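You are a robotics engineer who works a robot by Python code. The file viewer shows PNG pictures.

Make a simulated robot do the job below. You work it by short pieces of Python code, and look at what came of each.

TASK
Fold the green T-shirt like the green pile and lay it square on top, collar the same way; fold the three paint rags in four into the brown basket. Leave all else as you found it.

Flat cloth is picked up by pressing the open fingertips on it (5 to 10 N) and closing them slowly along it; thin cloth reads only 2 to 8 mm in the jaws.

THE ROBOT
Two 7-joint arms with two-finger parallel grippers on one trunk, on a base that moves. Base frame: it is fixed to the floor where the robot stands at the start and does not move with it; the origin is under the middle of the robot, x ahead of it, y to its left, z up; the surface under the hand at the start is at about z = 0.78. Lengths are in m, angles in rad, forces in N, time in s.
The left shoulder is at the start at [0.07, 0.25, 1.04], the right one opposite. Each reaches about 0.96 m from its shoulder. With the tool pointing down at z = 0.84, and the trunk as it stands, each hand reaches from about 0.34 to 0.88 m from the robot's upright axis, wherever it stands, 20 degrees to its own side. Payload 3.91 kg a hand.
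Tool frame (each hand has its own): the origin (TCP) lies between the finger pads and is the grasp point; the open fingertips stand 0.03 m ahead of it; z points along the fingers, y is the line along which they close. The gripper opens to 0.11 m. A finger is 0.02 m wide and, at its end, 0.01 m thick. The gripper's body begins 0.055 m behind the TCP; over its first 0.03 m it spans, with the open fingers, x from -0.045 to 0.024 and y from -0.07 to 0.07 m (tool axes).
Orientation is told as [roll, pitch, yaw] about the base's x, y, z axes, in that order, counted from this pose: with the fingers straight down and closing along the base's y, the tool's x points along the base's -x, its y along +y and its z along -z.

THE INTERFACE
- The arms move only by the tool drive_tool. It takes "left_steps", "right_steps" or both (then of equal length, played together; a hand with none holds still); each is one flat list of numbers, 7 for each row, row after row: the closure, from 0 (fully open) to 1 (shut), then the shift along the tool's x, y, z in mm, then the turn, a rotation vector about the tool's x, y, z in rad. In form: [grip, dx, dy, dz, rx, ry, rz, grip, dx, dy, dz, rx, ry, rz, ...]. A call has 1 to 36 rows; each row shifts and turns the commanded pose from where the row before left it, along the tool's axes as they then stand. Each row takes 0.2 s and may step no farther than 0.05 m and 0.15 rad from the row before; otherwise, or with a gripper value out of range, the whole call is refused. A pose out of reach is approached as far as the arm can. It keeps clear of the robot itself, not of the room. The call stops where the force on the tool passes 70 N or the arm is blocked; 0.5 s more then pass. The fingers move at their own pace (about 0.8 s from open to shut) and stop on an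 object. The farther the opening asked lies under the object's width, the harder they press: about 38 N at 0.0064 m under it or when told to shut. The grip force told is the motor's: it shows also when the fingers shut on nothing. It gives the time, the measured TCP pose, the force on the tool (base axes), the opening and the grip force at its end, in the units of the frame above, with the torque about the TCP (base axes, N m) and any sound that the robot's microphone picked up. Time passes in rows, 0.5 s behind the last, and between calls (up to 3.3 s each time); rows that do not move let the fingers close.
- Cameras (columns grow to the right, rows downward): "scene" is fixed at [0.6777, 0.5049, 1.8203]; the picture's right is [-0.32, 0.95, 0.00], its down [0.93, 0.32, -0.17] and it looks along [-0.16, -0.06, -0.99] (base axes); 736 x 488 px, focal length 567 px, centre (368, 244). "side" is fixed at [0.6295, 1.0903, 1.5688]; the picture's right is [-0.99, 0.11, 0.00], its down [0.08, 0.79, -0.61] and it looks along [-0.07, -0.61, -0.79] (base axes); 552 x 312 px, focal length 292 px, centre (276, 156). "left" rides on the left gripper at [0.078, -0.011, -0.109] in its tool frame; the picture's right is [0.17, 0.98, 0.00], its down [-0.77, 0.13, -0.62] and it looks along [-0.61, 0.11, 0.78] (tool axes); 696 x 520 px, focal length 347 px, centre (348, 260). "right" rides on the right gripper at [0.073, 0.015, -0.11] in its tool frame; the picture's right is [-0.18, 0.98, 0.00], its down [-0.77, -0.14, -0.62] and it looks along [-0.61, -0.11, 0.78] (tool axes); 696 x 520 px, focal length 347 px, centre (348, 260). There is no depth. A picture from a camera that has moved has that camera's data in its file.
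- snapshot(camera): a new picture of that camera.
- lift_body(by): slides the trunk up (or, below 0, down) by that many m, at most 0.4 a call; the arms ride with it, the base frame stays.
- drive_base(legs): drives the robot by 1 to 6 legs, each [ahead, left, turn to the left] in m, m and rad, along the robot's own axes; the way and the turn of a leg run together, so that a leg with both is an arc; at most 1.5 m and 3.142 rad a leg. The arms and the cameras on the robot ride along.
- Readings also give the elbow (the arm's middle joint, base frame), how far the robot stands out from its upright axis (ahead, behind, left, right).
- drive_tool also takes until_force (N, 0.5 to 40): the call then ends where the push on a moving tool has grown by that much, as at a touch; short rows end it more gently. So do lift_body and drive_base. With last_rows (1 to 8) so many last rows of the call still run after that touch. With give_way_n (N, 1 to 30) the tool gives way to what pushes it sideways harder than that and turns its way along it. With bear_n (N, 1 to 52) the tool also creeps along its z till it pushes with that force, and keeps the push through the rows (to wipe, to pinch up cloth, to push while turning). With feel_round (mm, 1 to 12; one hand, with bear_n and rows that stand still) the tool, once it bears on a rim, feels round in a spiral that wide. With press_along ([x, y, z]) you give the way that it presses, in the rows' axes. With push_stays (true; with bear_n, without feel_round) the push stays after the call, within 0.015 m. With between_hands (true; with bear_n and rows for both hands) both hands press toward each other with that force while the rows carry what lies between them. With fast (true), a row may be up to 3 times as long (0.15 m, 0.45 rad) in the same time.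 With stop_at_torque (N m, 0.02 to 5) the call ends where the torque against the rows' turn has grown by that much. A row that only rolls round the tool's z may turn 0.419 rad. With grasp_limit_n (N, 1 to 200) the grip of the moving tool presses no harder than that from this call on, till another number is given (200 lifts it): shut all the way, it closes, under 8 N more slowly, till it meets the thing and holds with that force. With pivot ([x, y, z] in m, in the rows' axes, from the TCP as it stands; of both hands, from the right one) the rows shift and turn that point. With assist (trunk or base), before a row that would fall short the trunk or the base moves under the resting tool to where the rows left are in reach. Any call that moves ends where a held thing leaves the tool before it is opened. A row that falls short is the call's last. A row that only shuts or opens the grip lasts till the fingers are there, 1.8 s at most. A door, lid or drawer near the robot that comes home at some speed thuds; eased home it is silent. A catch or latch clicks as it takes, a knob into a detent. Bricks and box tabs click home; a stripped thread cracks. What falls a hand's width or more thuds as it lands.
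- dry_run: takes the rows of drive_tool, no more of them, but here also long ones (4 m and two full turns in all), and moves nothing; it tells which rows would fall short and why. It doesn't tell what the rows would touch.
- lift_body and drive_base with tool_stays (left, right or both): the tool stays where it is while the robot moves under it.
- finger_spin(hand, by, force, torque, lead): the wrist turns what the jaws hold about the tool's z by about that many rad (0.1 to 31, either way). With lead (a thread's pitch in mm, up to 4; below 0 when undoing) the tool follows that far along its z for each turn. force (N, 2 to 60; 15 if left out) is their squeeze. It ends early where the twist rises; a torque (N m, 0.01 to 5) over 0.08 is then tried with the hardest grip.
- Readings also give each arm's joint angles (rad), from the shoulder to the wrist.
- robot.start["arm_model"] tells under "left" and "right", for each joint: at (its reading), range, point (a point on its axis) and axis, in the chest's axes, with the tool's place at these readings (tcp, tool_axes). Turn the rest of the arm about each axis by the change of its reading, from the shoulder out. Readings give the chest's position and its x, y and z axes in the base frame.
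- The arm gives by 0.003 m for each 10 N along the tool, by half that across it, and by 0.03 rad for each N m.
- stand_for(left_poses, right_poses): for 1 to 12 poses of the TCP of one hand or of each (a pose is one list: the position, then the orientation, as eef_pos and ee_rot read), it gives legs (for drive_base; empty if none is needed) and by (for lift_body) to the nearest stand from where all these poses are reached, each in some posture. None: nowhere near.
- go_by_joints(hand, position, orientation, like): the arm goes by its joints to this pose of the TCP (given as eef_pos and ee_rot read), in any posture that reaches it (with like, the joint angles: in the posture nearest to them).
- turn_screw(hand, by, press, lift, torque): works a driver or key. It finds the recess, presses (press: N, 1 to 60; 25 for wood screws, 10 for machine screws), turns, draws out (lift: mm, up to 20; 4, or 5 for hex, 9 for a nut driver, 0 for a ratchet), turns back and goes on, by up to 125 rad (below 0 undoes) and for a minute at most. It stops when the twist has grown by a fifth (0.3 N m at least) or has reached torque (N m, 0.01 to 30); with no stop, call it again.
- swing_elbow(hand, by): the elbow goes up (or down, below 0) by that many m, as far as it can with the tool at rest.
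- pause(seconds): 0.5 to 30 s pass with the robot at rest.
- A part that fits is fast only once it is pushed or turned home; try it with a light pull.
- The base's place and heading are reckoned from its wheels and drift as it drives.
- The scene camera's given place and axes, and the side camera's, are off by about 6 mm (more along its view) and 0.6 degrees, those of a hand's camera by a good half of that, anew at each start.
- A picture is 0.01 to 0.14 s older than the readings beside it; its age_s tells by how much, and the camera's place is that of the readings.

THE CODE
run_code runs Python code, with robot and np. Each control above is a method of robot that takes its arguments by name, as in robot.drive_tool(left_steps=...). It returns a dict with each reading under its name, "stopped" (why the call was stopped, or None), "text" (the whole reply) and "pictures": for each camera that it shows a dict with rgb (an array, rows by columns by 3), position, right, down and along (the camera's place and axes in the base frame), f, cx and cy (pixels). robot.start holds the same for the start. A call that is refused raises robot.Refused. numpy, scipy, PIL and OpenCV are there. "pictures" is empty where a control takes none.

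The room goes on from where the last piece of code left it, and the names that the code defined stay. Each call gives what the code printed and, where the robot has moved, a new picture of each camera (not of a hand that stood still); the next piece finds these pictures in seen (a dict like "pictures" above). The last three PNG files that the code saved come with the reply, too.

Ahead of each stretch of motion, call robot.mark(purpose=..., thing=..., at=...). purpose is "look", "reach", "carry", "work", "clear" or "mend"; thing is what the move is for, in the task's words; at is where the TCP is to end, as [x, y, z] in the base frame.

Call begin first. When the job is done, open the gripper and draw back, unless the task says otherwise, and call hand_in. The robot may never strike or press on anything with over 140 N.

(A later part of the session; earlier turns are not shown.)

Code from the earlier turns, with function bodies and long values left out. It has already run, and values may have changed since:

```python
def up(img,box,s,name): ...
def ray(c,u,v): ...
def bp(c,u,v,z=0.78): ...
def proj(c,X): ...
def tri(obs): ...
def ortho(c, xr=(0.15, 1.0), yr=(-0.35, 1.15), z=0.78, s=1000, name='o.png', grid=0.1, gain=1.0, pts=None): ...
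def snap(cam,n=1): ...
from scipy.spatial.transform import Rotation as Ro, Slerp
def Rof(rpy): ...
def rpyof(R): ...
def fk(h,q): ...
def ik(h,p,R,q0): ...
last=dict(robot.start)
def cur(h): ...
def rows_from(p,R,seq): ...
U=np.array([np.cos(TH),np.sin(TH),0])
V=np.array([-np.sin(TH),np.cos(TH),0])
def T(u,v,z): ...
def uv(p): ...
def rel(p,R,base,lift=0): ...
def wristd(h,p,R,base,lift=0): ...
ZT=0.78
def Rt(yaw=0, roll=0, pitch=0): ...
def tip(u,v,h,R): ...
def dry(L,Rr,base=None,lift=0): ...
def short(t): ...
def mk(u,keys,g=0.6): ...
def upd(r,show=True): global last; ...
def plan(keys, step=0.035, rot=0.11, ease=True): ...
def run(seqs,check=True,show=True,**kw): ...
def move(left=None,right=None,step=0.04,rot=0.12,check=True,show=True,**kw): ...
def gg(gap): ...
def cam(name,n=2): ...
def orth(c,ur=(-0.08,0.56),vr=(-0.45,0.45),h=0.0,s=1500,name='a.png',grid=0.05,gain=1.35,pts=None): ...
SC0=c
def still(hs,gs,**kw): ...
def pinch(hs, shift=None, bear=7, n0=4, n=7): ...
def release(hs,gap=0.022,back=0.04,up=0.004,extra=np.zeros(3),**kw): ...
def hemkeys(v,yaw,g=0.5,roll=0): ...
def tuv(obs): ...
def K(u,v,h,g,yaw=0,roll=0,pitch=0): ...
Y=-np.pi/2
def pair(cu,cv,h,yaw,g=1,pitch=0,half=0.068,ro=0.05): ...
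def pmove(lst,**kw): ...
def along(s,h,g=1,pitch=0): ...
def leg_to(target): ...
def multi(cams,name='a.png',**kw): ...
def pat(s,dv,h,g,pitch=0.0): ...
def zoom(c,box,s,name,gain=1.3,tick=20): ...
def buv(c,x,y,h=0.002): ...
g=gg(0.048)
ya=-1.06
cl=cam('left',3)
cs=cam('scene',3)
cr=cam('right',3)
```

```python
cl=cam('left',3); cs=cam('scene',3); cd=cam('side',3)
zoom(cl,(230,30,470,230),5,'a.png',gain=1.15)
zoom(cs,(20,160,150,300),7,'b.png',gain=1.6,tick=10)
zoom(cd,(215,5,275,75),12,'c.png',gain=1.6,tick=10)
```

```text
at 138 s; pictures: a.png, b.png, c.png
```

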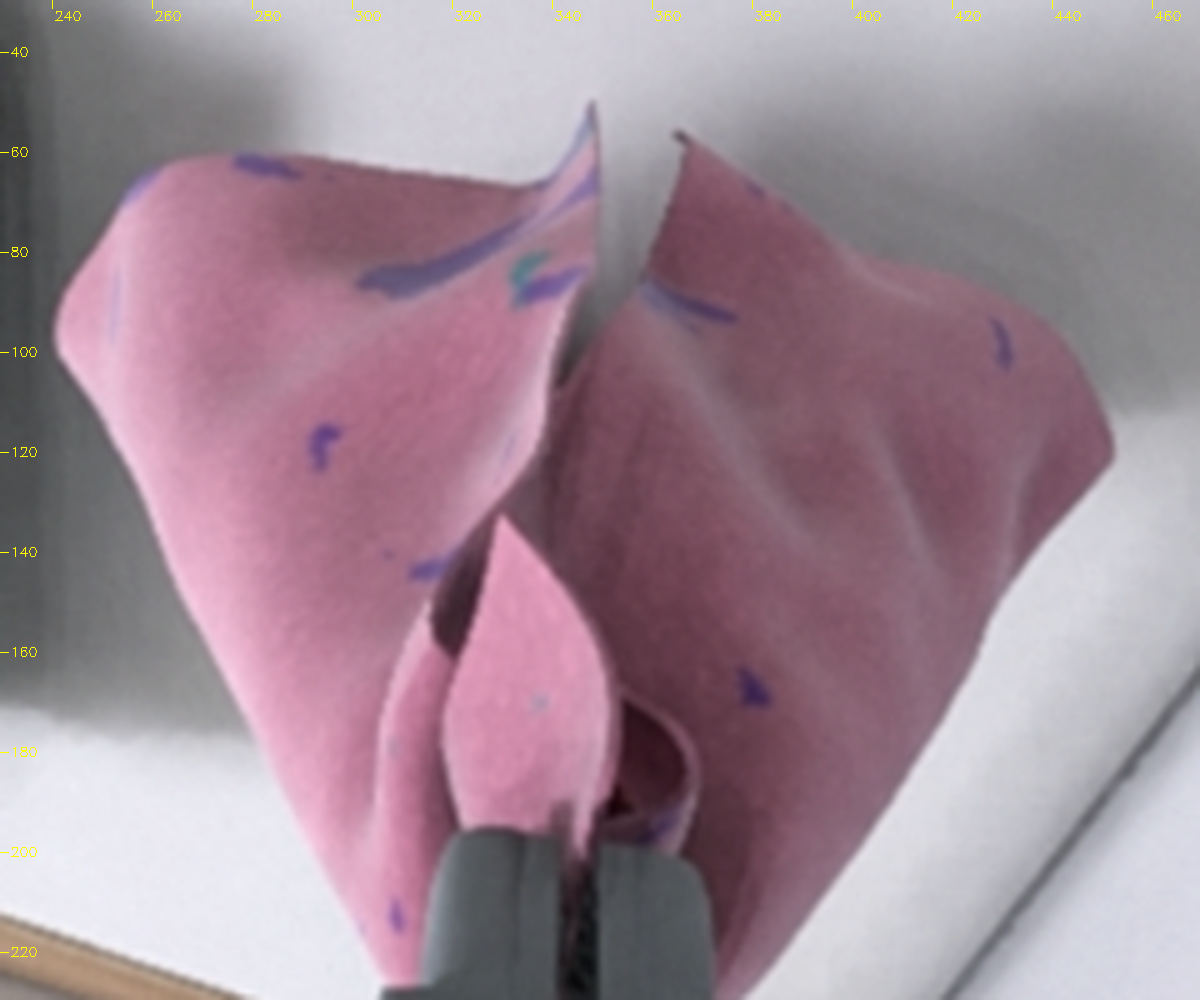

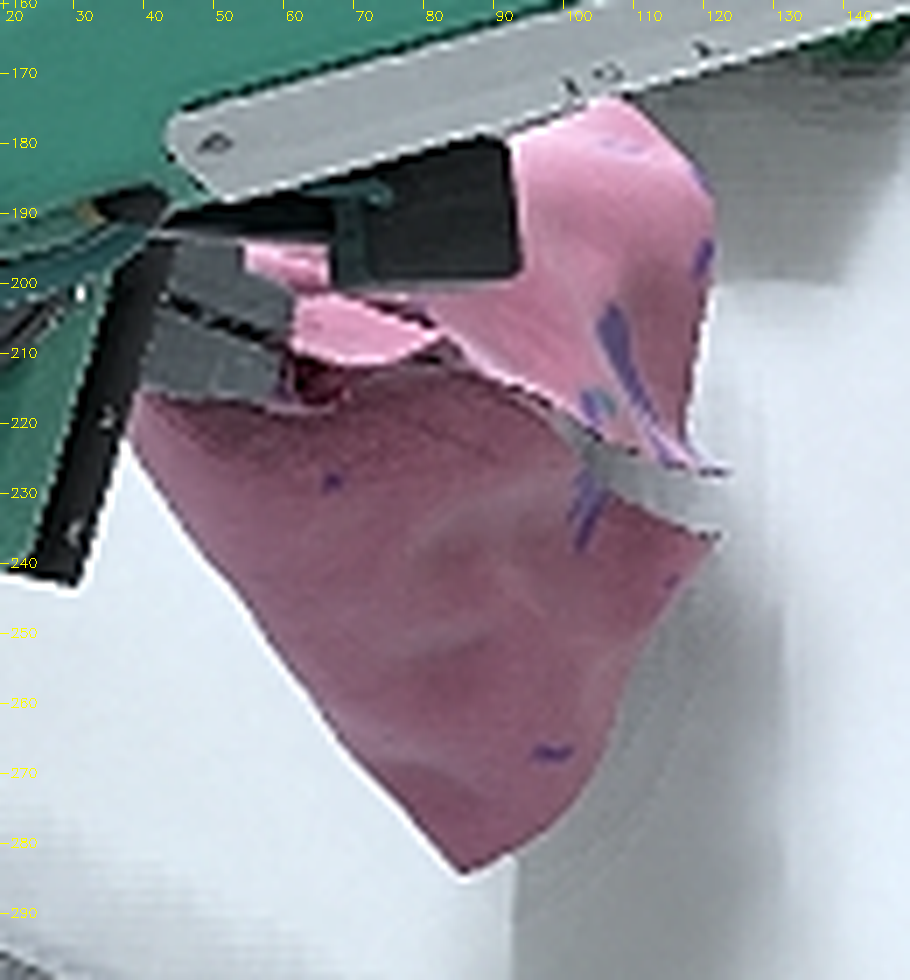

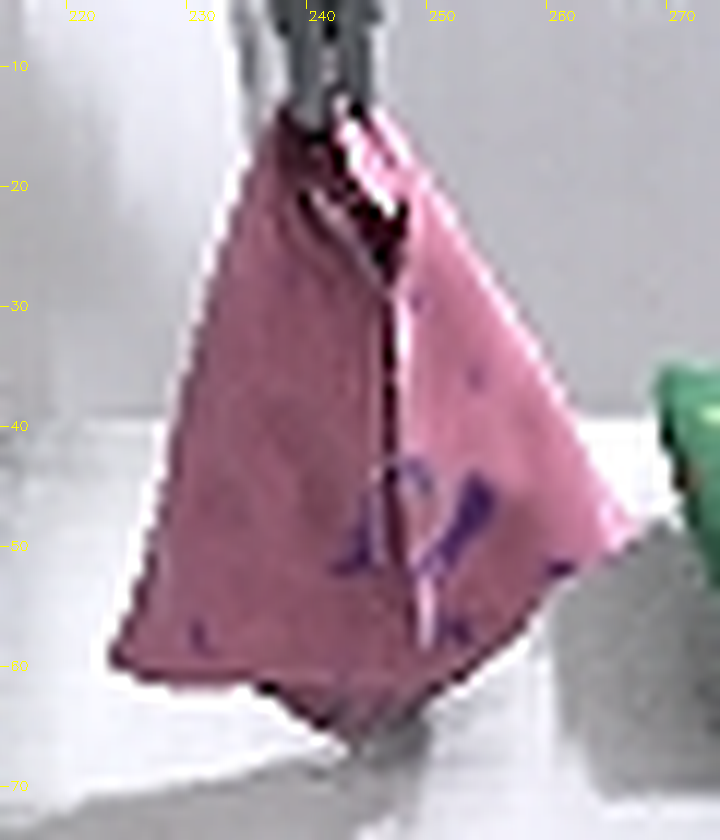

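```python
print('B',tuv([(cl,348,49.5),(cs,123.5,227),(cd,249.8,58)]))
print('B',tuv([(cl,348,49.5),(cd,249.8,58)]))
print('D',tuv([(cl,364,56),(cs,122.5,236)]), proj(cd,tri([(cl,364,56),(cs,122.5,236)])[0]))
print('D2',tuv([(cl,364,56),(cd,243.5,67)]))
print('teal near B',tuv([(cl,334,83),(cs,106,217),(cd,247,44)]))
print('far flute',tuv([(cl,452,120),(cs,86,284),(cd,223.5,59.5)]))
print('near flute',tuv([(cl,241,97),(cs,107,173.5),(cd,267,48)]))
print('A tip',tuv([(cl,330,132),(cs,83,208)]))
print('C',buv(cr,513,163))
```

```text
B (array([ 0.3274, -0.1537,  0.0877]), [array([2. , 0.4]), array([-0. , -0.6]), array([0.2, 0. ])])
B (array([ 0.3269, -0.1539,  0.0878]), [array([1.3, 0.5]), array([ 0.3, -0. ])])
D (array([ 0.3425, -0.1615,  0.0572]), [array([0.6, 0.7]), array([ 0.3, -0.2])]) [246.93283917  63.34644688]
D2 (array([ 0.3514, -0.1665,  0.0356]), [array([7.7, 3.2]), array([1.8, 0. ])])
teal near B (array([ 0.3276, -0.1585,  0.1479]), [array([8.5, 1.3]), array([-1.1,  0.8]), array([ 1.9, -0.1])])
far flute (array([ 0.4412, -0.175 ,  0.066 ]), [array([1.5, 0.7]), array([ 0.2, -1.2]), array([-0.1,  0.2])])
near flute (array([ 0.2566, -0.2236,  0.0898]), [array([2.4, 0.7]), array([0.2, 0. ]), array([ 0.4, -0.2])])
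A tip (array([ 0.3279, -0.1686,  0.1994]), [array([0.4, 1.3]), array([ 0.5, -0.1])])
C [ 0.3531 -0.2571]
at 138 s; pictures: none, as the robot has not moved
```

```python
def Rax(z,x):
    # tool axes given in table axes (u,v,up)
    M=np.stack([U,V,np.array([0,0,1.])],1)
    z=M@np.array(z,float); z/=np.linalg.norm(z); x=M@np.array(x,float); x=x-z*(x@z); x/=np.linalg.norm(x)
    return np.stack([x,np.cross(z,x),z],1)
def KR(u,v,h,g,R): return (tip(u,v,h,R),R,g)
def dryat(base,L,Rr):
    b0=last['robot x, y, heading']
    def back(k):
        p,R=rel(k[0],k[1],base); Rz=Ro.from_euler('z',b0[2]).as_matrix(); return (Rz@p+np.array([b0[0],b0[1],0]),Rz@R,k[2])
    return short(dry(None if L is None else [back(k) for k in L],None if Rr is None else [back(k) for k in Rr]))
base=(0.0,0.30,0.0)
LA=K(0.35,0.11,0.43,1,-1.35,-0.15)
for nm,xd in(('cam down',(0,0,-1)),('cam up',(0,0,1))):
    R=Rax((1,0,0.2),xd)
    mid=Rt(-1.5,0.5,-0.5) if nm=='cam up' else Rt(0,0,-0.9)
    Rr=[KR(0.25,-0.05,0.2,0.6,mid),KR(0.25,0.12,0.21,0.6,R),KR(0.375,0.12,0.23,0.6,R),KR(0.33,0.03,0.27,1,mid),K(0.3,-0.05,0.32,1,Y if nm=='cam up' else 0.7,0.4)]
    L=[LA,LA,LA,K(0.33,0.14,0.38,1,-2.0,-0.2),K(0.3,0.16,0.32,1,-2.6,-0.3)]
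    print(nm,dryat(base,L,Rr))
R=Rax((0,1,0.2),(0,0,1))
LA2=K(0.33,0.11,0.43,1,0.2,0)
print('from right',dryat(base,[LA2]*3+[K(0.33,0.14,0.38,1,-1.2,-0.2),K(0.3,0.16,0.32,1,-2.6,-0.3)],[K(0.3,-0.1,0.2,0.6,Y,0.8),KR(0.32,0.0,0.21,0.6,R),KR(0.32,0.135,0.23,0.6,R),K(0.31,0.03,0.27,1,Y,1.0),K(0.3,-0.05,0.32,1,Y,0.4)]))
```

```text
cam down every row is in reach
cam up right hand would fall short: row 2, 3, 4 (row 2: joint 5 at its end (1 is at the shoulder); short by 0.092 m and 0.873 rad
from right every row is in reach
at 138 s; pictures: scene, side
```

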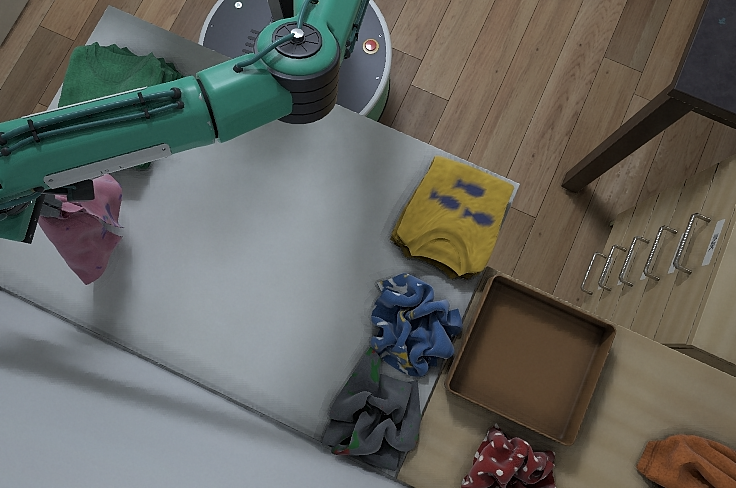

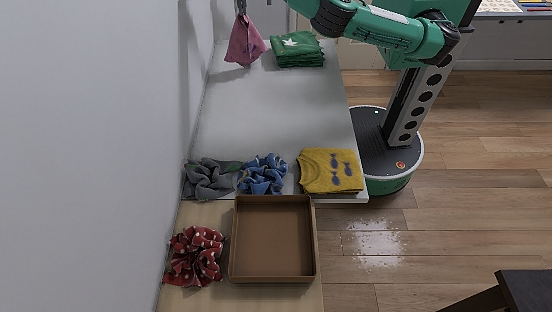

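```python
g=gg(0.04)
robot.mark(purpose='carry',thing='pink paint rag',at=list(K(0.335,0.11,0.43,1,0)[0]))
L=[K(0.335,-0.175,0.34,1,-1.2,-0.1),K(0.32,-0.178,0.41,1,-0.6,-0.05),K(0.31,-0.18,0.43,1,0.0,0)]
Rr=[K(0.25,-0.46,0.19,g,-0.5,0.6),K(0.26,-0.42,0.21,g,-1.1,1.0),K(0.27,-0.37,0.21,g,Y,1.4)]
move(left=L,right=Rr,step=0.035,rot=0.11)
r=upd(robot.drive_base(legs=[leg_to((0.0,0.30,0.0))]))
print(last['left_elbow'],last['right_elbow'])
```

```text
t 142.5 stopped None base [-0.0526, 0.0215, 0.003]
  left tcp [0.611  0.0215 1.2403] tip uvh [ 0.309  -0.1807] 0.4303 rpy [0.005, -0.004, -0.101] F [0.9, 0.0, -0.4] gap 0.0022 gf 37.4
  right tcp [ 0.5504 -0.1918  0.9952] tip uvh [ 0.2695 -0.3696] 0.21 rpy [-0.009, 1.396, -1.672] F [-0.2, 0.2, -0.2] gap 0.0397 gf 0.1
  TEXT: ["left joints allow a turn about the tool's z of: [3.491, -2.443]", "right joints allow a turn about the tool's z of: [4.887, -2.094]"]
t 144.9 stopped None base [0.0011, 0.3036, -0.006]
  left tcp [0.6648 0.2982 1.2398] tip uvh [0.3351 0.0999] 0.4298 rpy [0.003, -0.002, -0.106] F [0.7, 0.2, -0.2] gap 0.0022 gf 37.8
  right tcp [0.6029 0.0852 0.9947] tip uvh [ 0.2945 -0.0887] 0.2096 rpy [-0.015, 1.4, -1.684] F [0.1, 0.5, -0.4] gap 0.0397 gf 0.1
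[0.3959, 0.504, 1.2691] [0.2661, -0.2972, 1.0149]
at 145 s; pictures: scene, right, left, side
```

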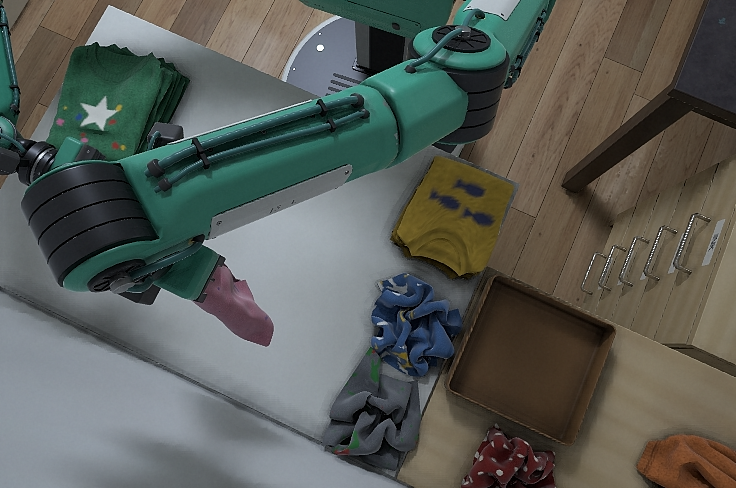

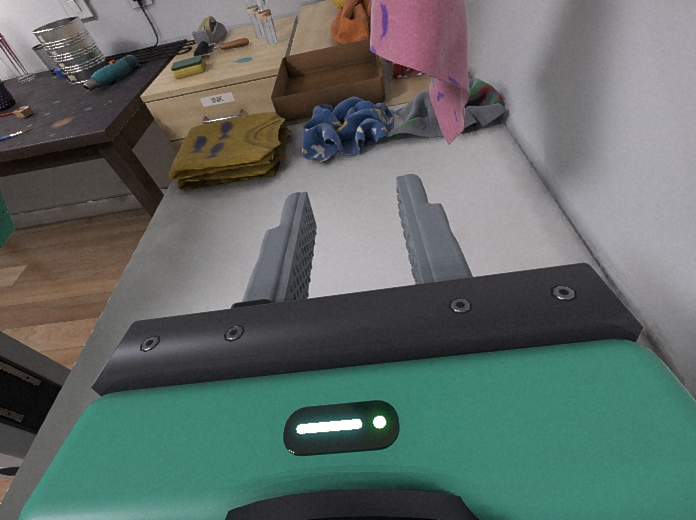

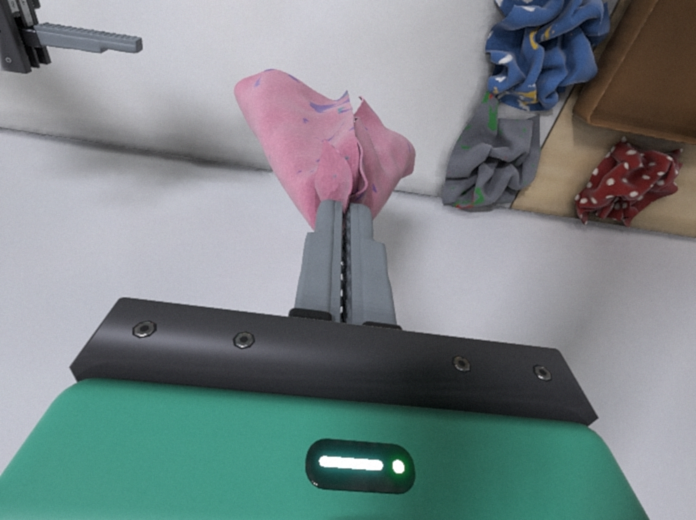

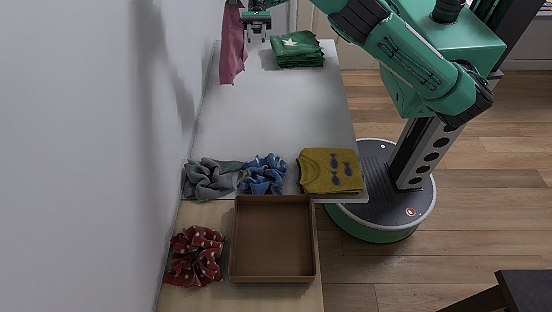

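```python
cl=cam('left',1); cr=cam('right',1); cd=cam('side',2); cs=cam('scene',2)
zoom(cl,(220,50,430,230),5,'a.png',gain=1.1)
zoom(cr,(340,0,500,160),6,'b.png',gain=1.3)
zoom(cd,(205,0,285,95),10,'c.png',gain=1.6,tick=10)
```

```text
at 149 s; pictures: a.png, b.png, c.png
```

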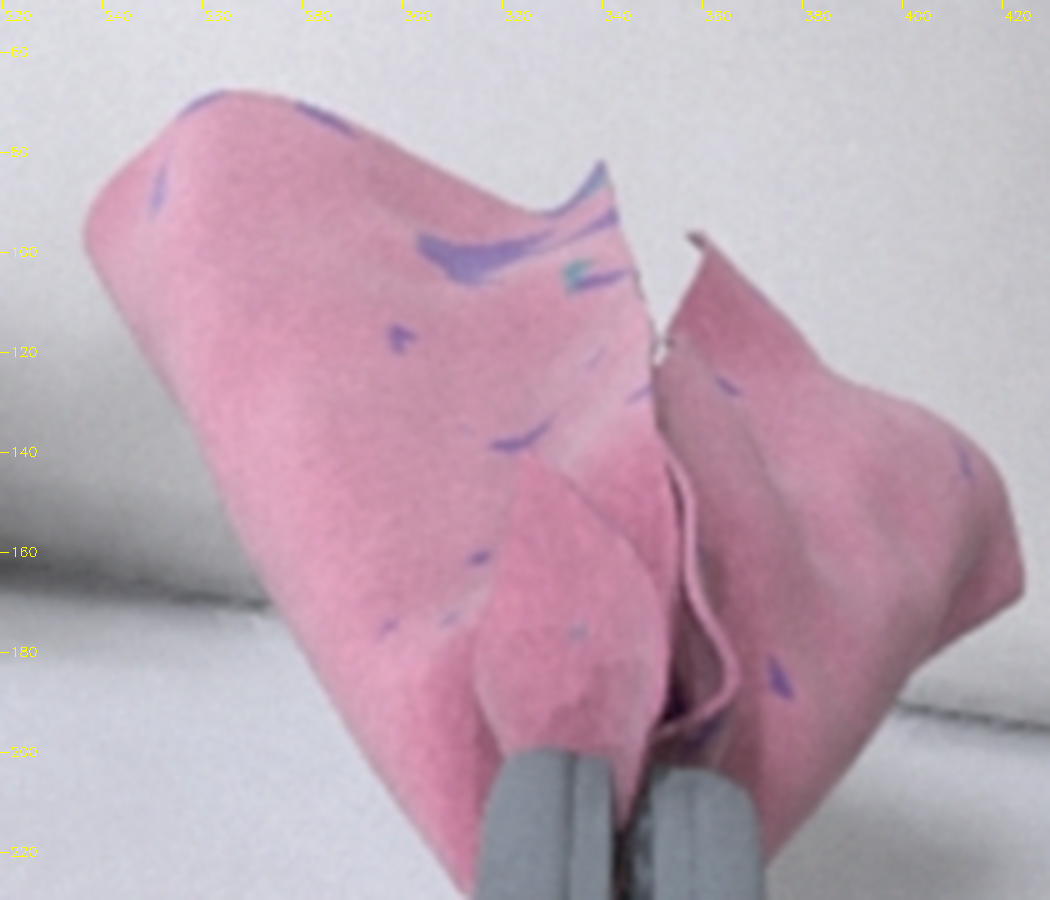

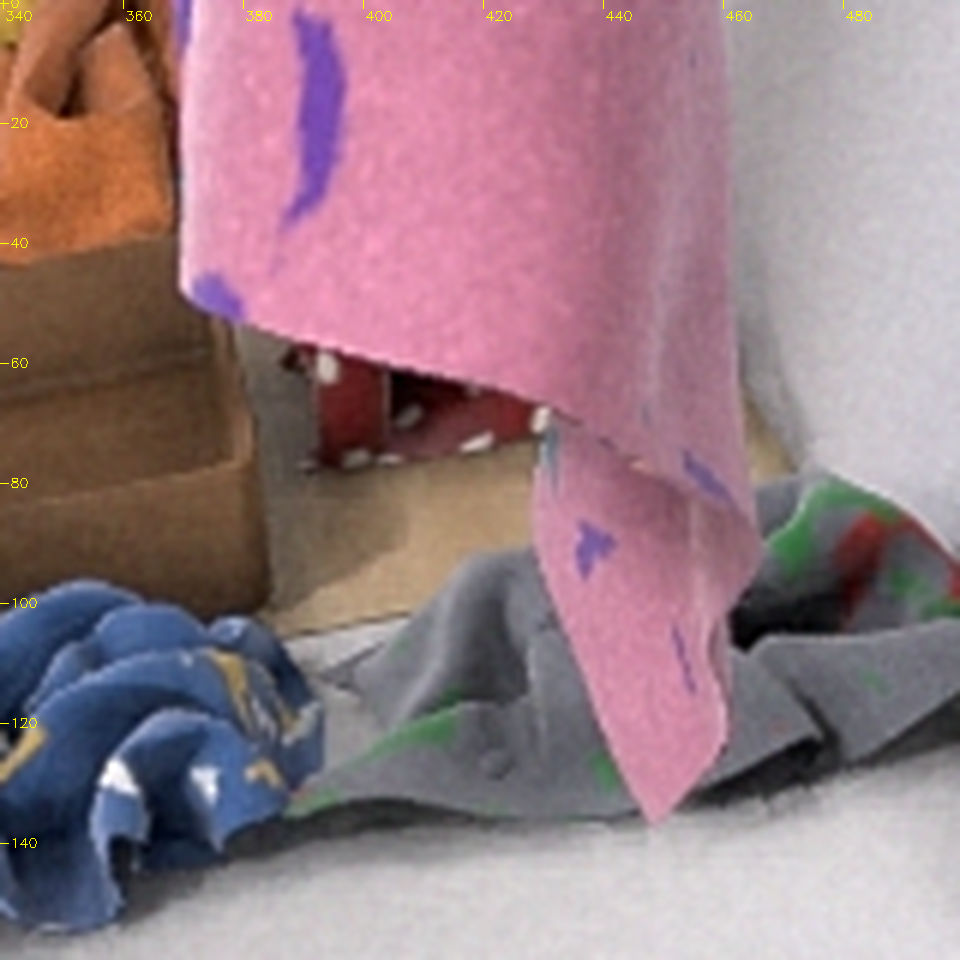

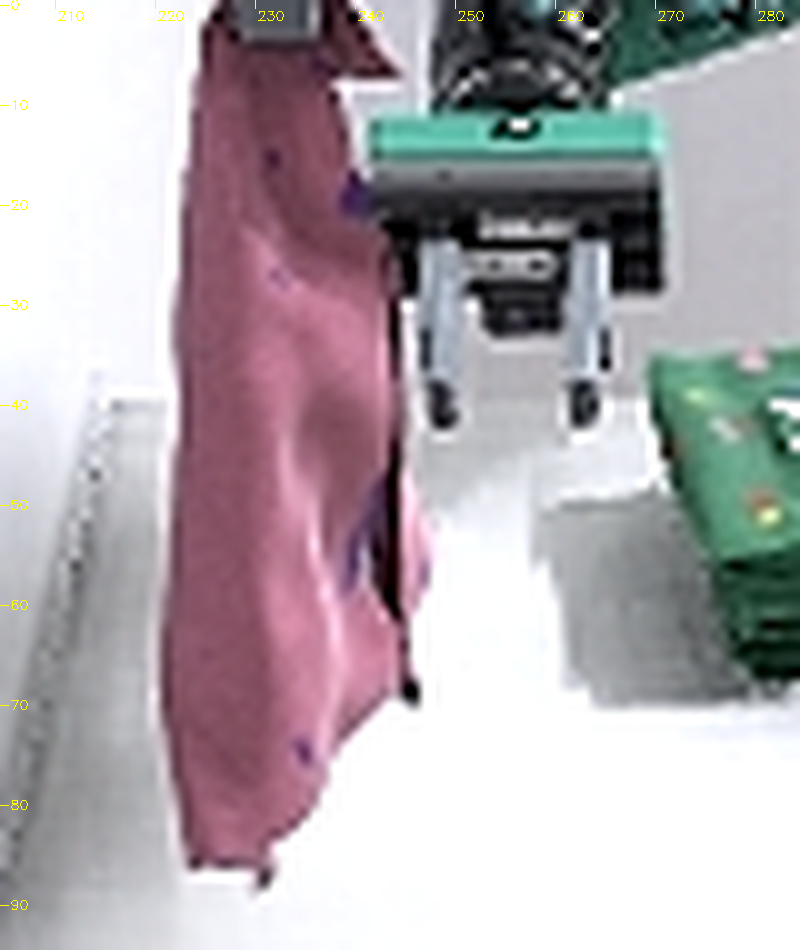

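```python
print('D',tuv([(cl,357.5,96.5),(cd,245.7,69)]))
print('B',tuv([(cl,340,82),(cd,247,57)]))
print('R flute purple',tuv([(cl,260,69.5),(cr,376,50)]))
print('R flute streak',tuv([(cl,251,88),(cr,392,18)]))
print('L flute mark',tuv([(cl,412.5,142),(cd,235,74.5)]))
print('C',tuv([(cr,449,137),(cd,231,88)]))
for i in range(3):
    c=cam('left',1); m=c['rgb'][60:125,330:380].astype(int); k=(m[...,0]-m[...,1]>25); ys,xs=np.nonzero(k[:,24:]); j=ys.argmin(); print(xs[j]+354,ys[j]+60)
```

```text
D (array([0.3232, 0.1091, 0.2255]), [array([ 1. , -5.3]), array([-1.4, -0.3])])
B (array([0.3129, 0.0907, 0.2554]), [array([-0.1,  0.5]), array([0.1, 0. ])])
R flute purple (array([0.3173, 0.0218, 0.2329]), [array([ 0. , -1.7]), array([ 1.9, -0.9])])
R flute streak (array([0.3287, 0.0176, 0.249 ]), [array([ 0.2, -2.5]), array([ 3.1, -1.6])])
L flute mark (array([0.3496, 0.1653, 0.247 ]), [array([ 1.1, -4.2]), array([-1.2, -0.3])])
C (array([0.3787, 0.0835, 0.1279]), [array([ 0.7, -0.3]), array([0.2, 0.1])])
362 96
362 96
362 96
at 152 s; pictures: none, as the robot has not moved
```

```python
zd=np.array([0.397,0.851,0.343]); RD=Rax(zd,(0,0,1)); Pd=np.array([0.335,0.134,0.243]); g=gg(0.04)
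robot.mark(purpose='reach',thing='pink paint rag',at=list(KR(*Pd,g,RD)[0]))
r=move(right=[KR(0.278,-0.01,0.192,g,Rax((0.3,0.9,0.22),(0,0,1))),KR(*(Pd-0.09*zd),g,RD),KR(*(Pd-0.05*zd),g,RD)],step=0.025)
print(last['right_elbow'])
cl=cam('left',1); cr=cam('right',1); cd=cam('side',2)
zoom(cl,(220,30,430,230),4,'a.png',gain=1.1)
zoom(cd,(205,0,285,95),9,'c.png',gain=1.6,tick=10)
```

```text
t 154.8 stopped stopped in row 9 (right hand): the arm was blocked (forearm on something outside); the commanded pose is now the measured one base [0.0011, 0.3037, -0.006]
  left tcp [0.6637 0.2976 1.2406] tip uvh [0.3342 0.0993] 0.4306 rpy [0.005, -0.004, -0.106] F [0.7, 0.4, -0.5] gap 0.0022 gf 37.7
  right tcp [0.6027 0.2053 0.9908] tip uvh [0.2937 0.0274] 0.2201 rpy [3.075, 1.255, 0.995] F [0.2, 0.6, -0.7] gap 0.0397 gf 0.1
  TEXT: ["right joints allow a turn about the tool's z of: [6.109, -2.094]", 'the right forearm leant on something, up to 72 N', 'hardest press of base, trunk or arm so far: 66 N', 'stops so far: 1', 'stopped in row 9 (right hand): the arm was blocked (forearm on something outside); the commanded pose is now the measured one']
[0.283, -0.2311, 0.8491]
at 155 s; hardest press of base, trunk or arm so far: 66 N; pictures: scene, right, side, a.png, c.png
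```

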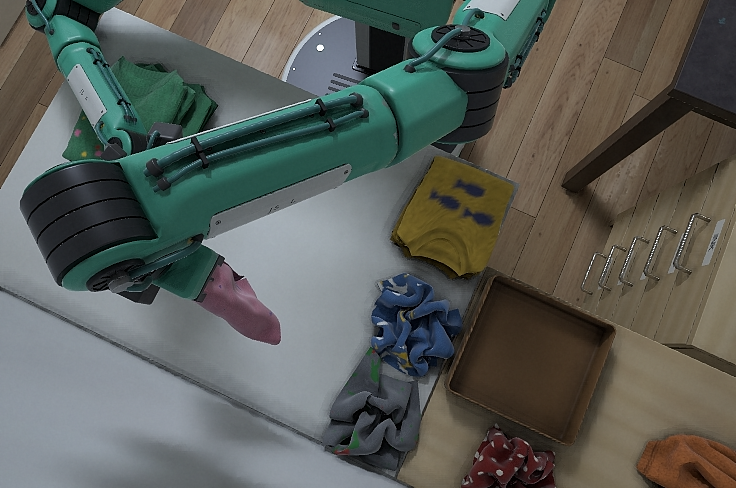

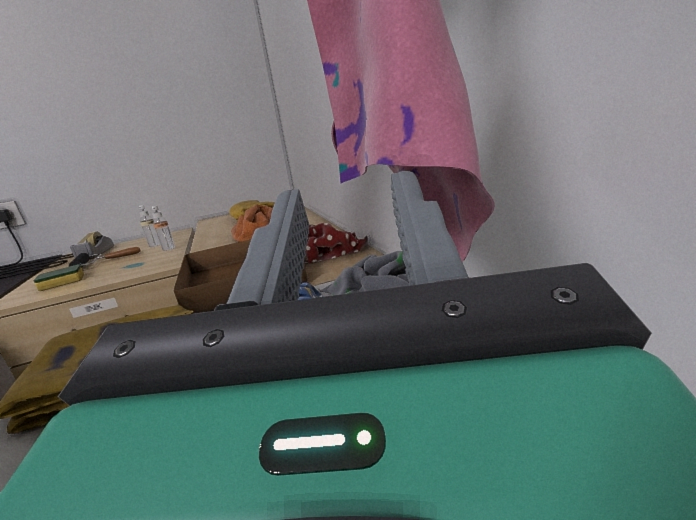

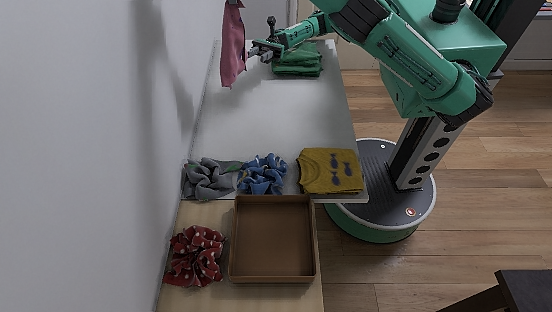

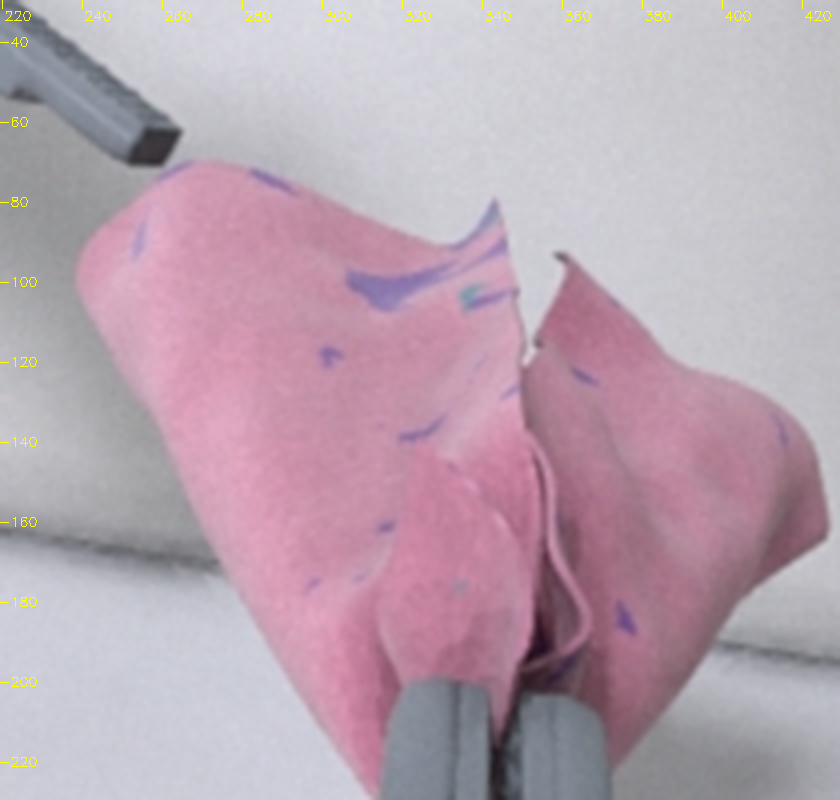

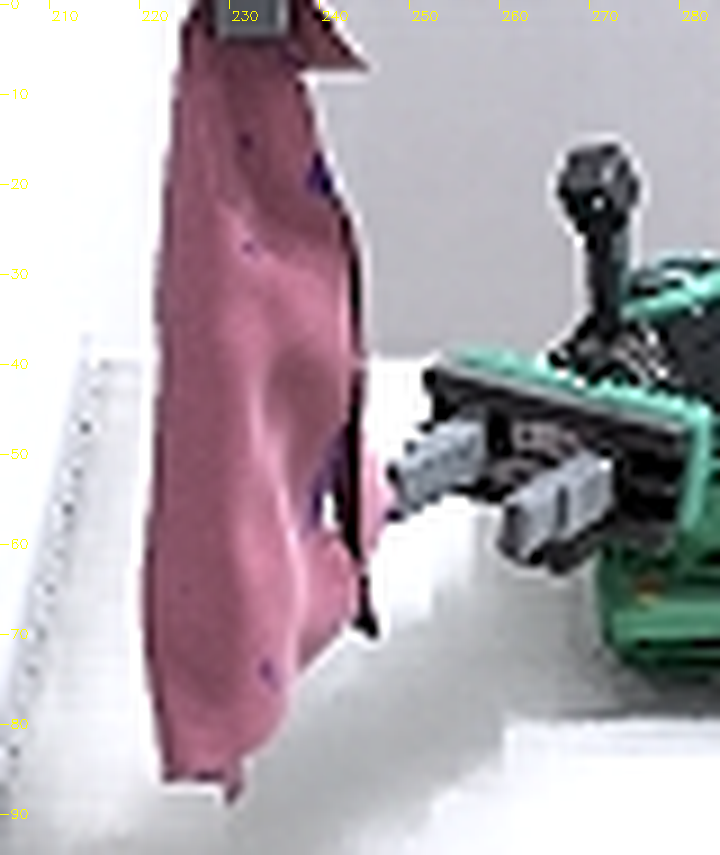

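```python
print(last['right_joint angles'])
robot.mark(purpose='mend',thing='green pile',at=list(cur('right')[0]))
r=upd(robot.swing_elbow(hand='right',by=0.2))
print(last['right_elbow'],last['right_joint angles'])
cs=cam('scene',3)
multi([cs,SC0],name='a.png',ur=(-0.08,0.32),vr=(-0.48,-0.1),h=0.03,s=2000,grid=0.025)
zoom(cam('side',3),(250,10,350,95),9,'b.png',gain=1.6,tick=10)
```

```text
[0.805, 0.82, -0.885, 1.995, 0.03, 0.14, -2.021]
t 157.4 stopped None base [0.001, 0.3035, -0.006]
  left tcp [0.6644 0.2969 1.2399] tip uvh [0.3349 0.0986] 0.4299 rpy [0.005, -0.002, -0.106] F [0.8, 0.0, -0.1] gap 0.0022 gf 37.9
  right tcp [0.6033 0.204  0.9904] tip uvh [0.2944 0.0262] 0.2196 rpy [3.07, 1.257, 0.991] F [0.1, -0.3, -0.7] gap 0.0397 gf 0.0
  TEXT: ['right hand out of reach, approached as far as the arm can: row 1', 'hardest press of base, trunk or arm so far: 66 N', 'stops so far: 1']
[0.301, -0.2581, 0.9301] [1.119, 0.927, -1.292, 1.991, 1.122, 0.291, -2.991]
at 157 s; hardest press of base, trunk or arm so far: 66 N; pictures: scene, side, a.png, b.png
```

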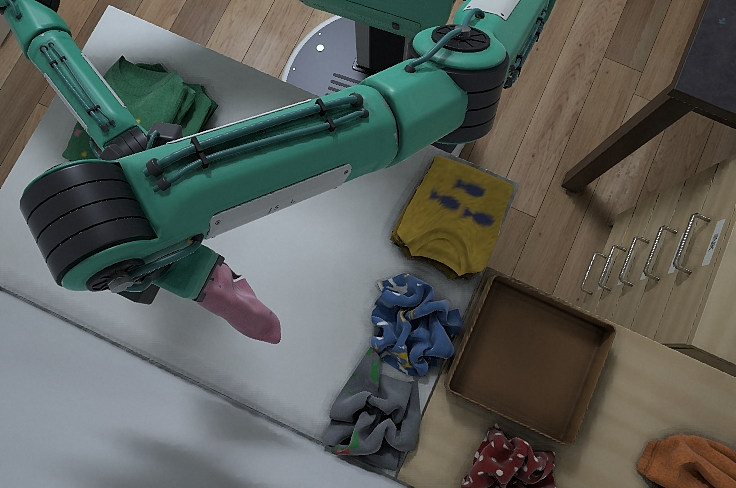

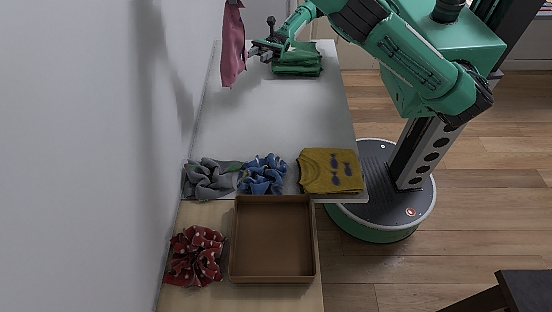

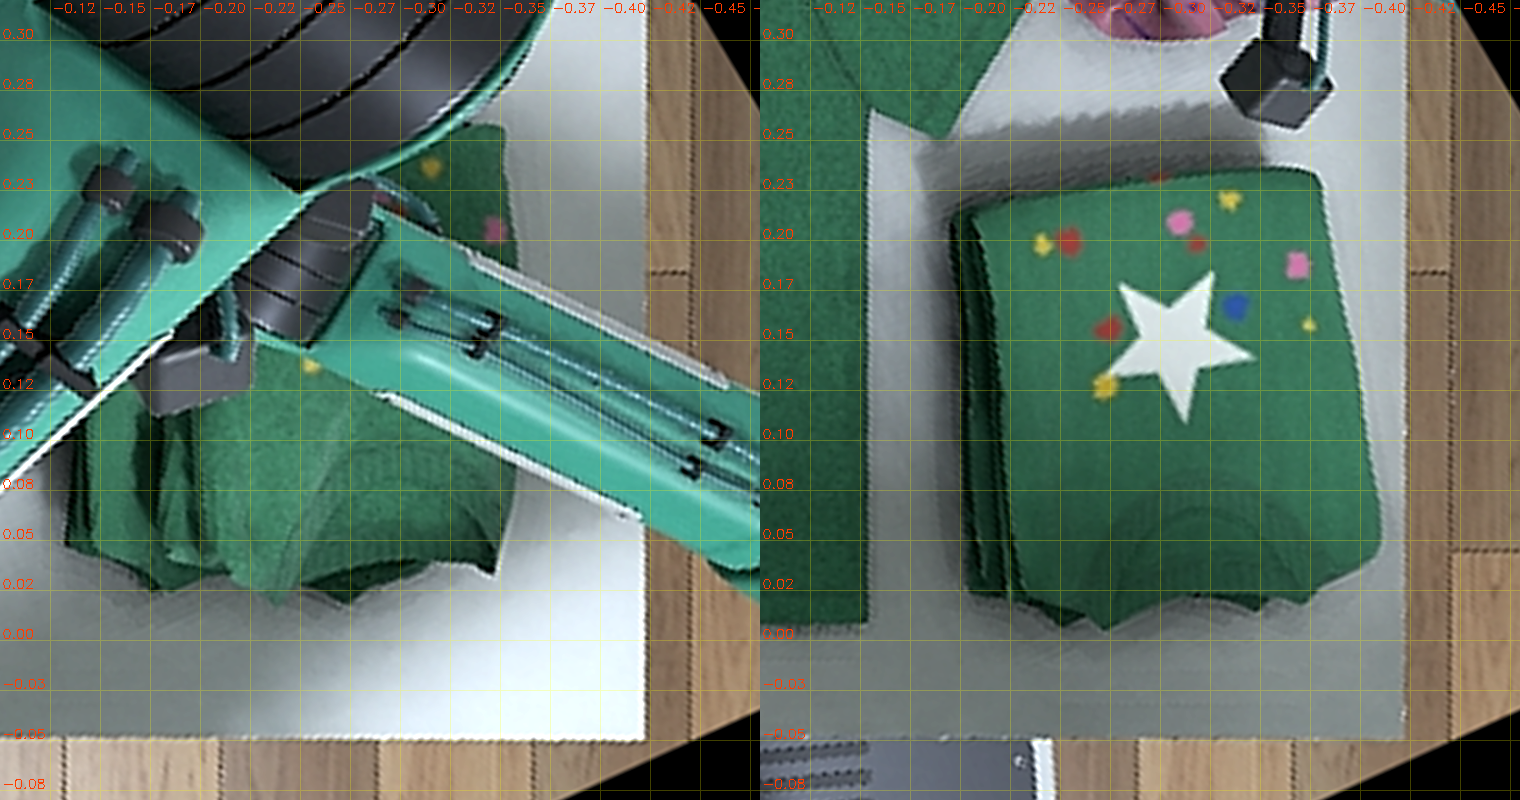

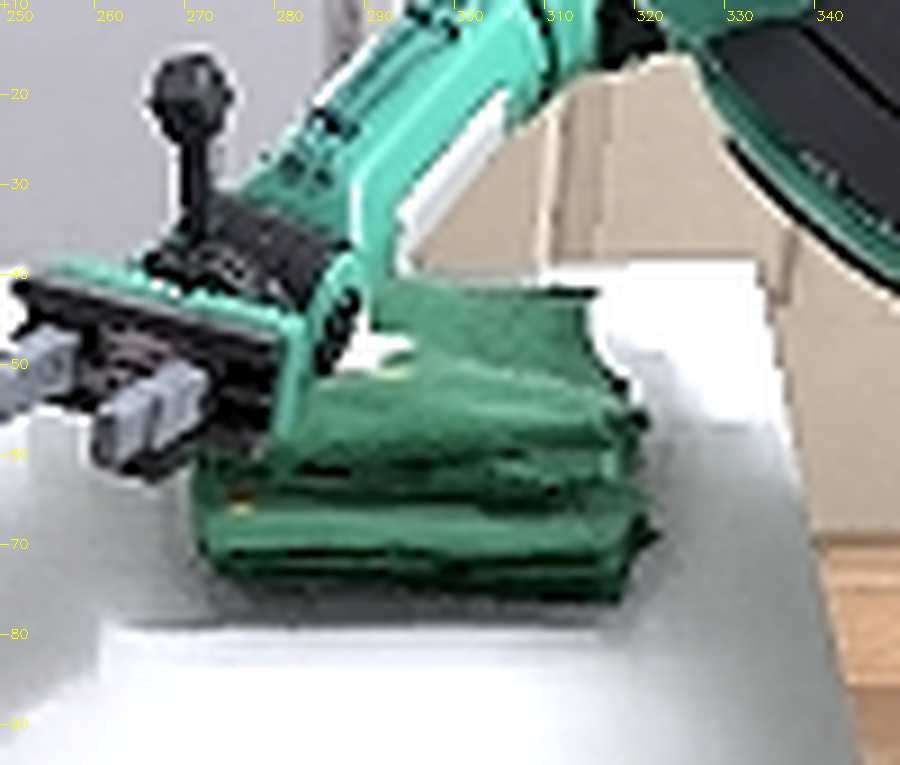

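```python
robot.mark(purpose='mend',thing='pink paint rag',at=list(cur('right')[0]+np.array([0,0,0.12])))
r=upd(robot.lift_body(by=0.12))
print(last['right_elbow'],last['right_joint angles'],last['chest position'])
```

```text
t 159.4 stopped None base [0.001, 0.3035, -0.006]
  left tcp [0.6656 0.297  1.3588] tip uvh [0.3361 0.0988] 0.5488 rpy [0.005, -0.002, -0.106] F [0.8, 0.1, -0.2] gap 0.0022 gf 37.7
  right tcp [0.6039 0.2044 1.1098] tip uvh [0.295  0.0267] 0.339 rpy [3.072, 1.258, 0.995] F [-0.1, 0.2, -0.6] gap 0.0397 gf 0.1
  TEXT: ['hardest press of base, trunk or arm so far: 66 N', 'stops so far: 1']
[0.3019, -0.258, 1.051] [1.126, 0.929, -1.3, 1.993, 1.134, 0.295, -2.998] [0.0077, 0.3012, 1.1557]
at 160 s; hardest press of base, trunk or arm so far: 66 N; pictures: scene, right, left, side
```

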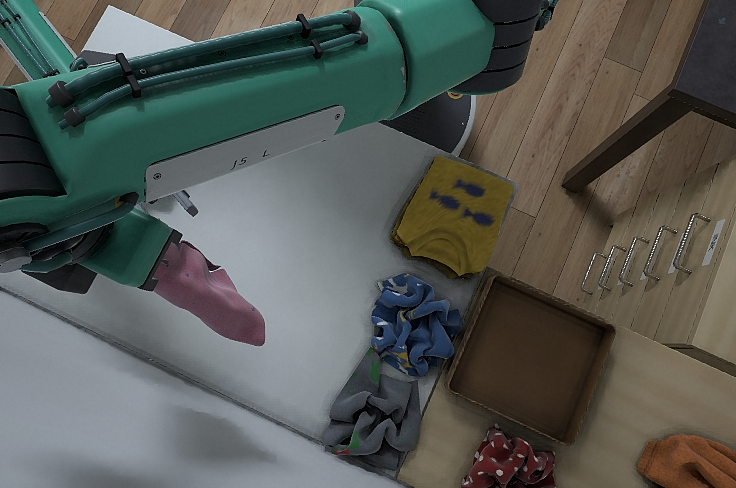

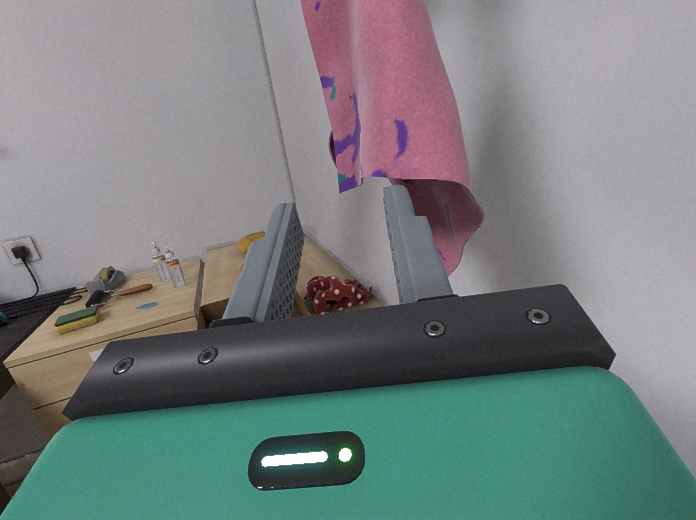

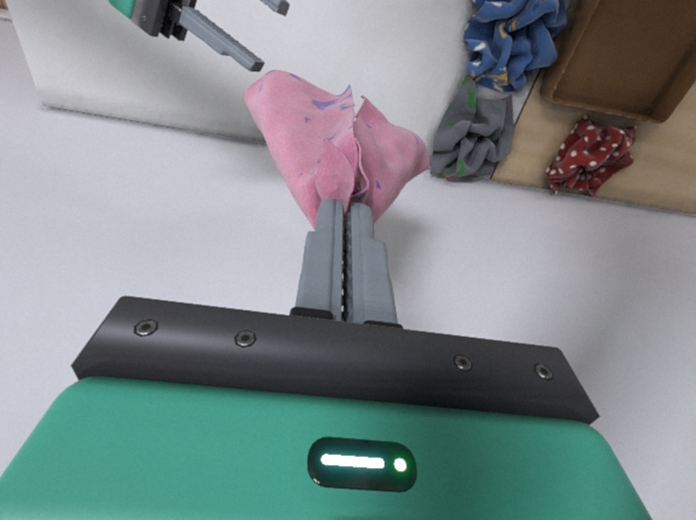

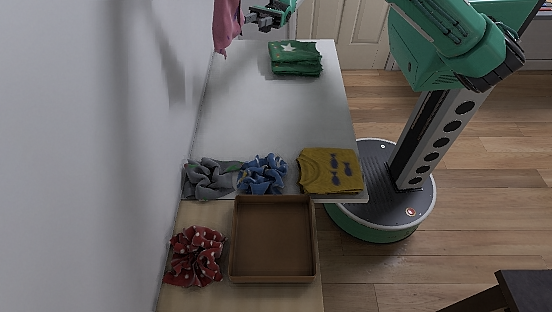

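```python
cl=cam('left',1); cr=cam('right',1); cd=cam('side',2)
zoom(cl,(220,30,430,230),4,'a.png',gain=1.1)
zoom(cr,(280,60,520,300),4,'b.png',gain=1.3)
zoom(cd,(195,0,275,75),9,'c.png',gain=1.6,tick=10)
print(proj(cr,T(0.323,0.109,ZT+0.3455)),proj(cl,T(0.323,0.109,ZT+0.3455)),proj(cd,T(0.323,0.109,ZT+0.3455)))
```

```text
[339.68312874 174.73829396] [358.95641034  90.21163791] [240.74686866  32.90661412]
at 160 s; hardest press of base, trunk or arm so far: 66 N; pictures: a.png, b.png, c.png
```

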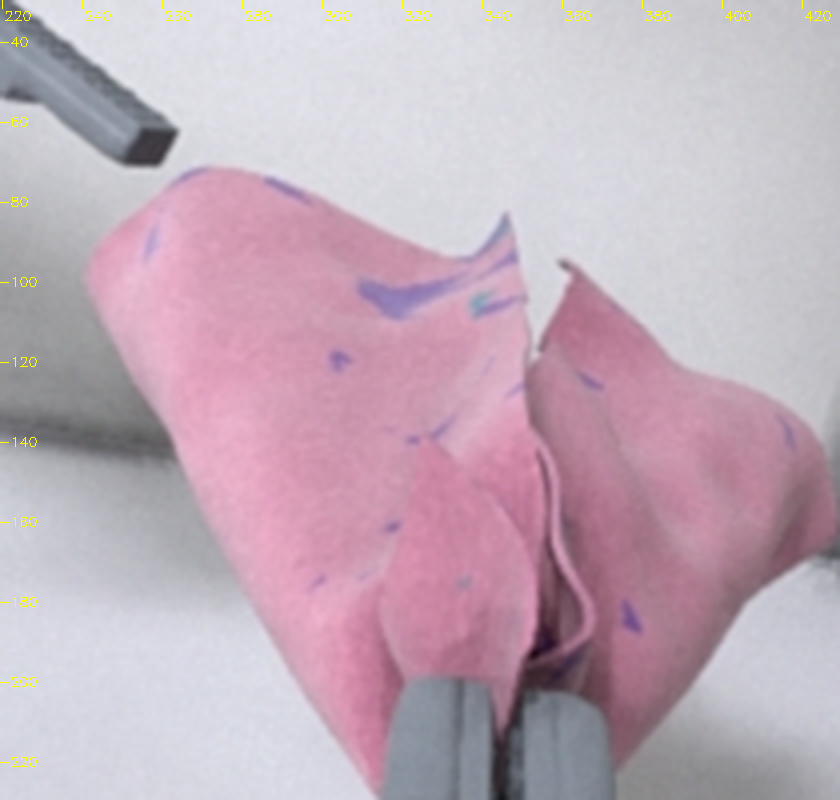

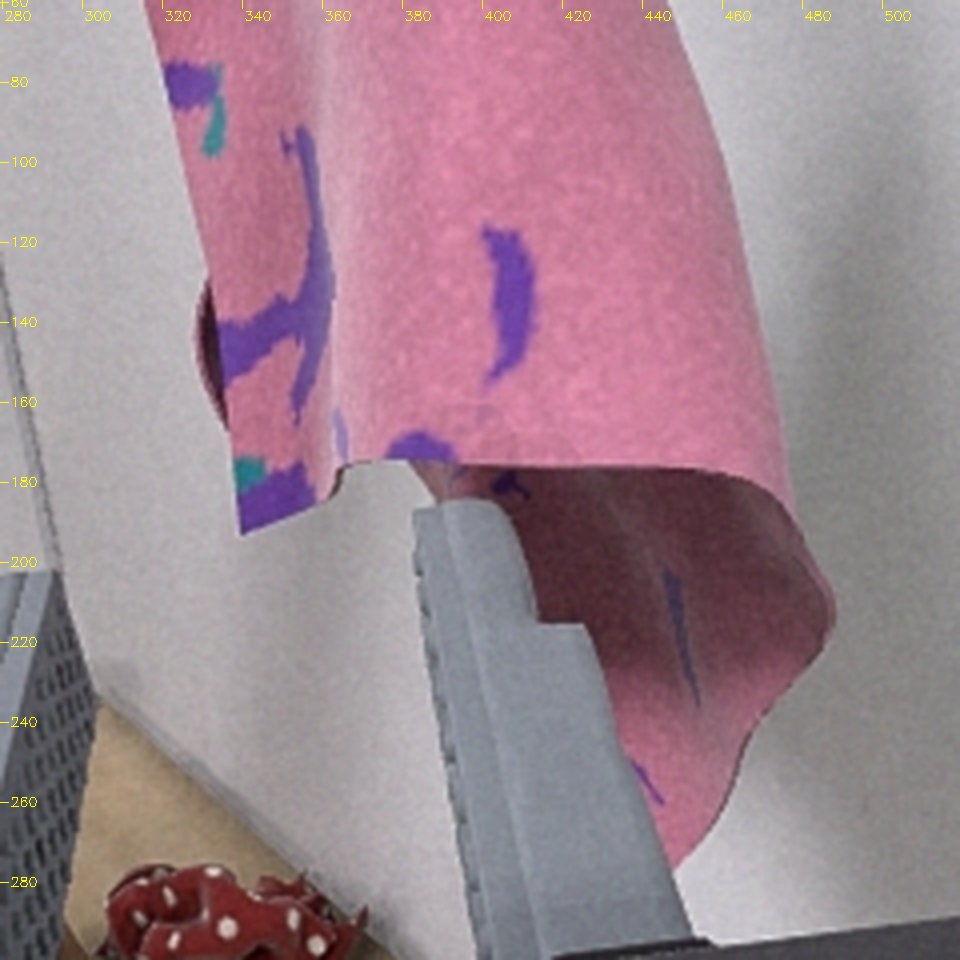

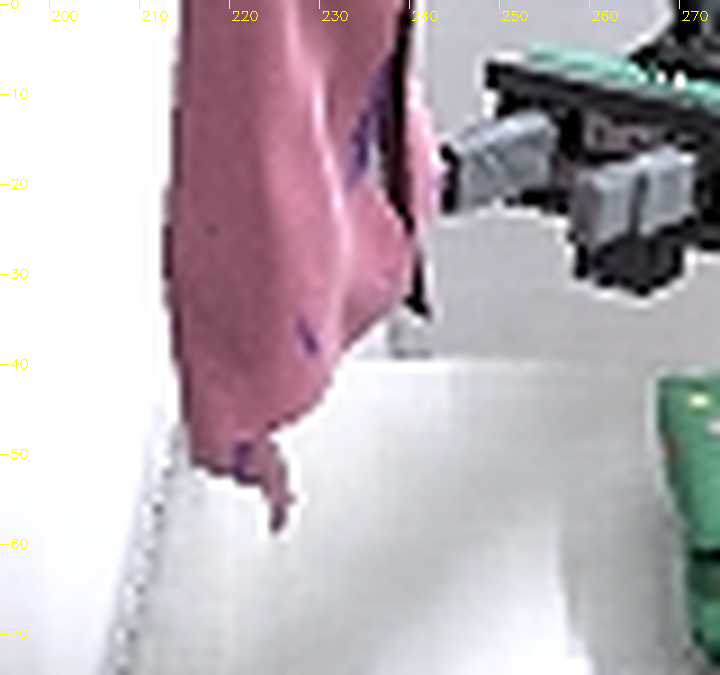

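```python
for h,c in(('right',cr),('left',cl)):
    p,R=cur(h); print(h,np.round(R.T@(c['position']-p),4),np.round(R.T@c['along'],3),np.round(R.T@c['right'],3),c['f'],c['cx'],c['cy'])
    for s in(1,-1):
        print('  tip corner',np.round(proj(c,p+R@np.array([0.01,s*last[h+'_finger_gap']/2,0.03])),1))
print('B',tuv([(cl,346,82.5),(cr,339.5,193),(cd,242,34.5)]))
print('B l-r',tuv([(cl,346,82.5),(cr,339.5,193)]))
print('teal',tuv([(cl,339,105),(cr,333,88)]))
print('D',tuv([(cl,360,95),(cd,240,26)]),tuv([(cl,360,95),(cd,242,34.5)]),tuv([(cl,360,95),(cr,329,145)]))
print('flute purple',tuv([(cl,266,73),(cr,385,171)]))
```

```text
right [ 0.0783  0.016  -0.11  ] [-0.607 -0.107  0.787] [-0.175  0.985 -0.002] 346.9 348.0 260.0
  tip corner [383.7 182.3]
  tip corner [295.5 196.8]
left [ 0.085  -0.0136 -0.1107] [-0.61   0.106  0.785] [ 0.171  0.985 -0.001] 346.9 348.0 260.0
  tip corner [351.6 200.3]
  tip corner [346.9 199.5]
B (array([0.3198, 0.0978, 0.3348]), [array([ 1.3, -0.9]), array([ 3.6, -0.3]), array([ 0.5, -0.2])])
B l-r (array([0.3189, 0.0971, 0.3354]), [array([ 0.8, -2. ]), array([ 2.5, -0.9])])
teal (array([0.3234, 0.0923, 0.398 ]), [array([ 1.1, -2.2]), array([ 2.8, -1.2])])
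D (array([0.3227, 0.1092, 0.3659]), [array([-0.1,  0.5]), array([0.1, 0. ])]) (array([0.3235, 0.1109, 0.3426]), [array([ 0.8, -4.6]), array([-1.4, -0.3])]) (array([0.3206, 0.1096, 0.3661]), [array([ 0.9, -1.9]), array([ 2.3, -0.9])])
flute purple (array([0.3198, 0.0271, 0.3525]), [array([ 0.8, -1.6]), array([ 2.9, -1.2])])
at 160 s; hardest press of base, trunk or arm so far: 66 N; pictures: none, as the robot has not moved
```

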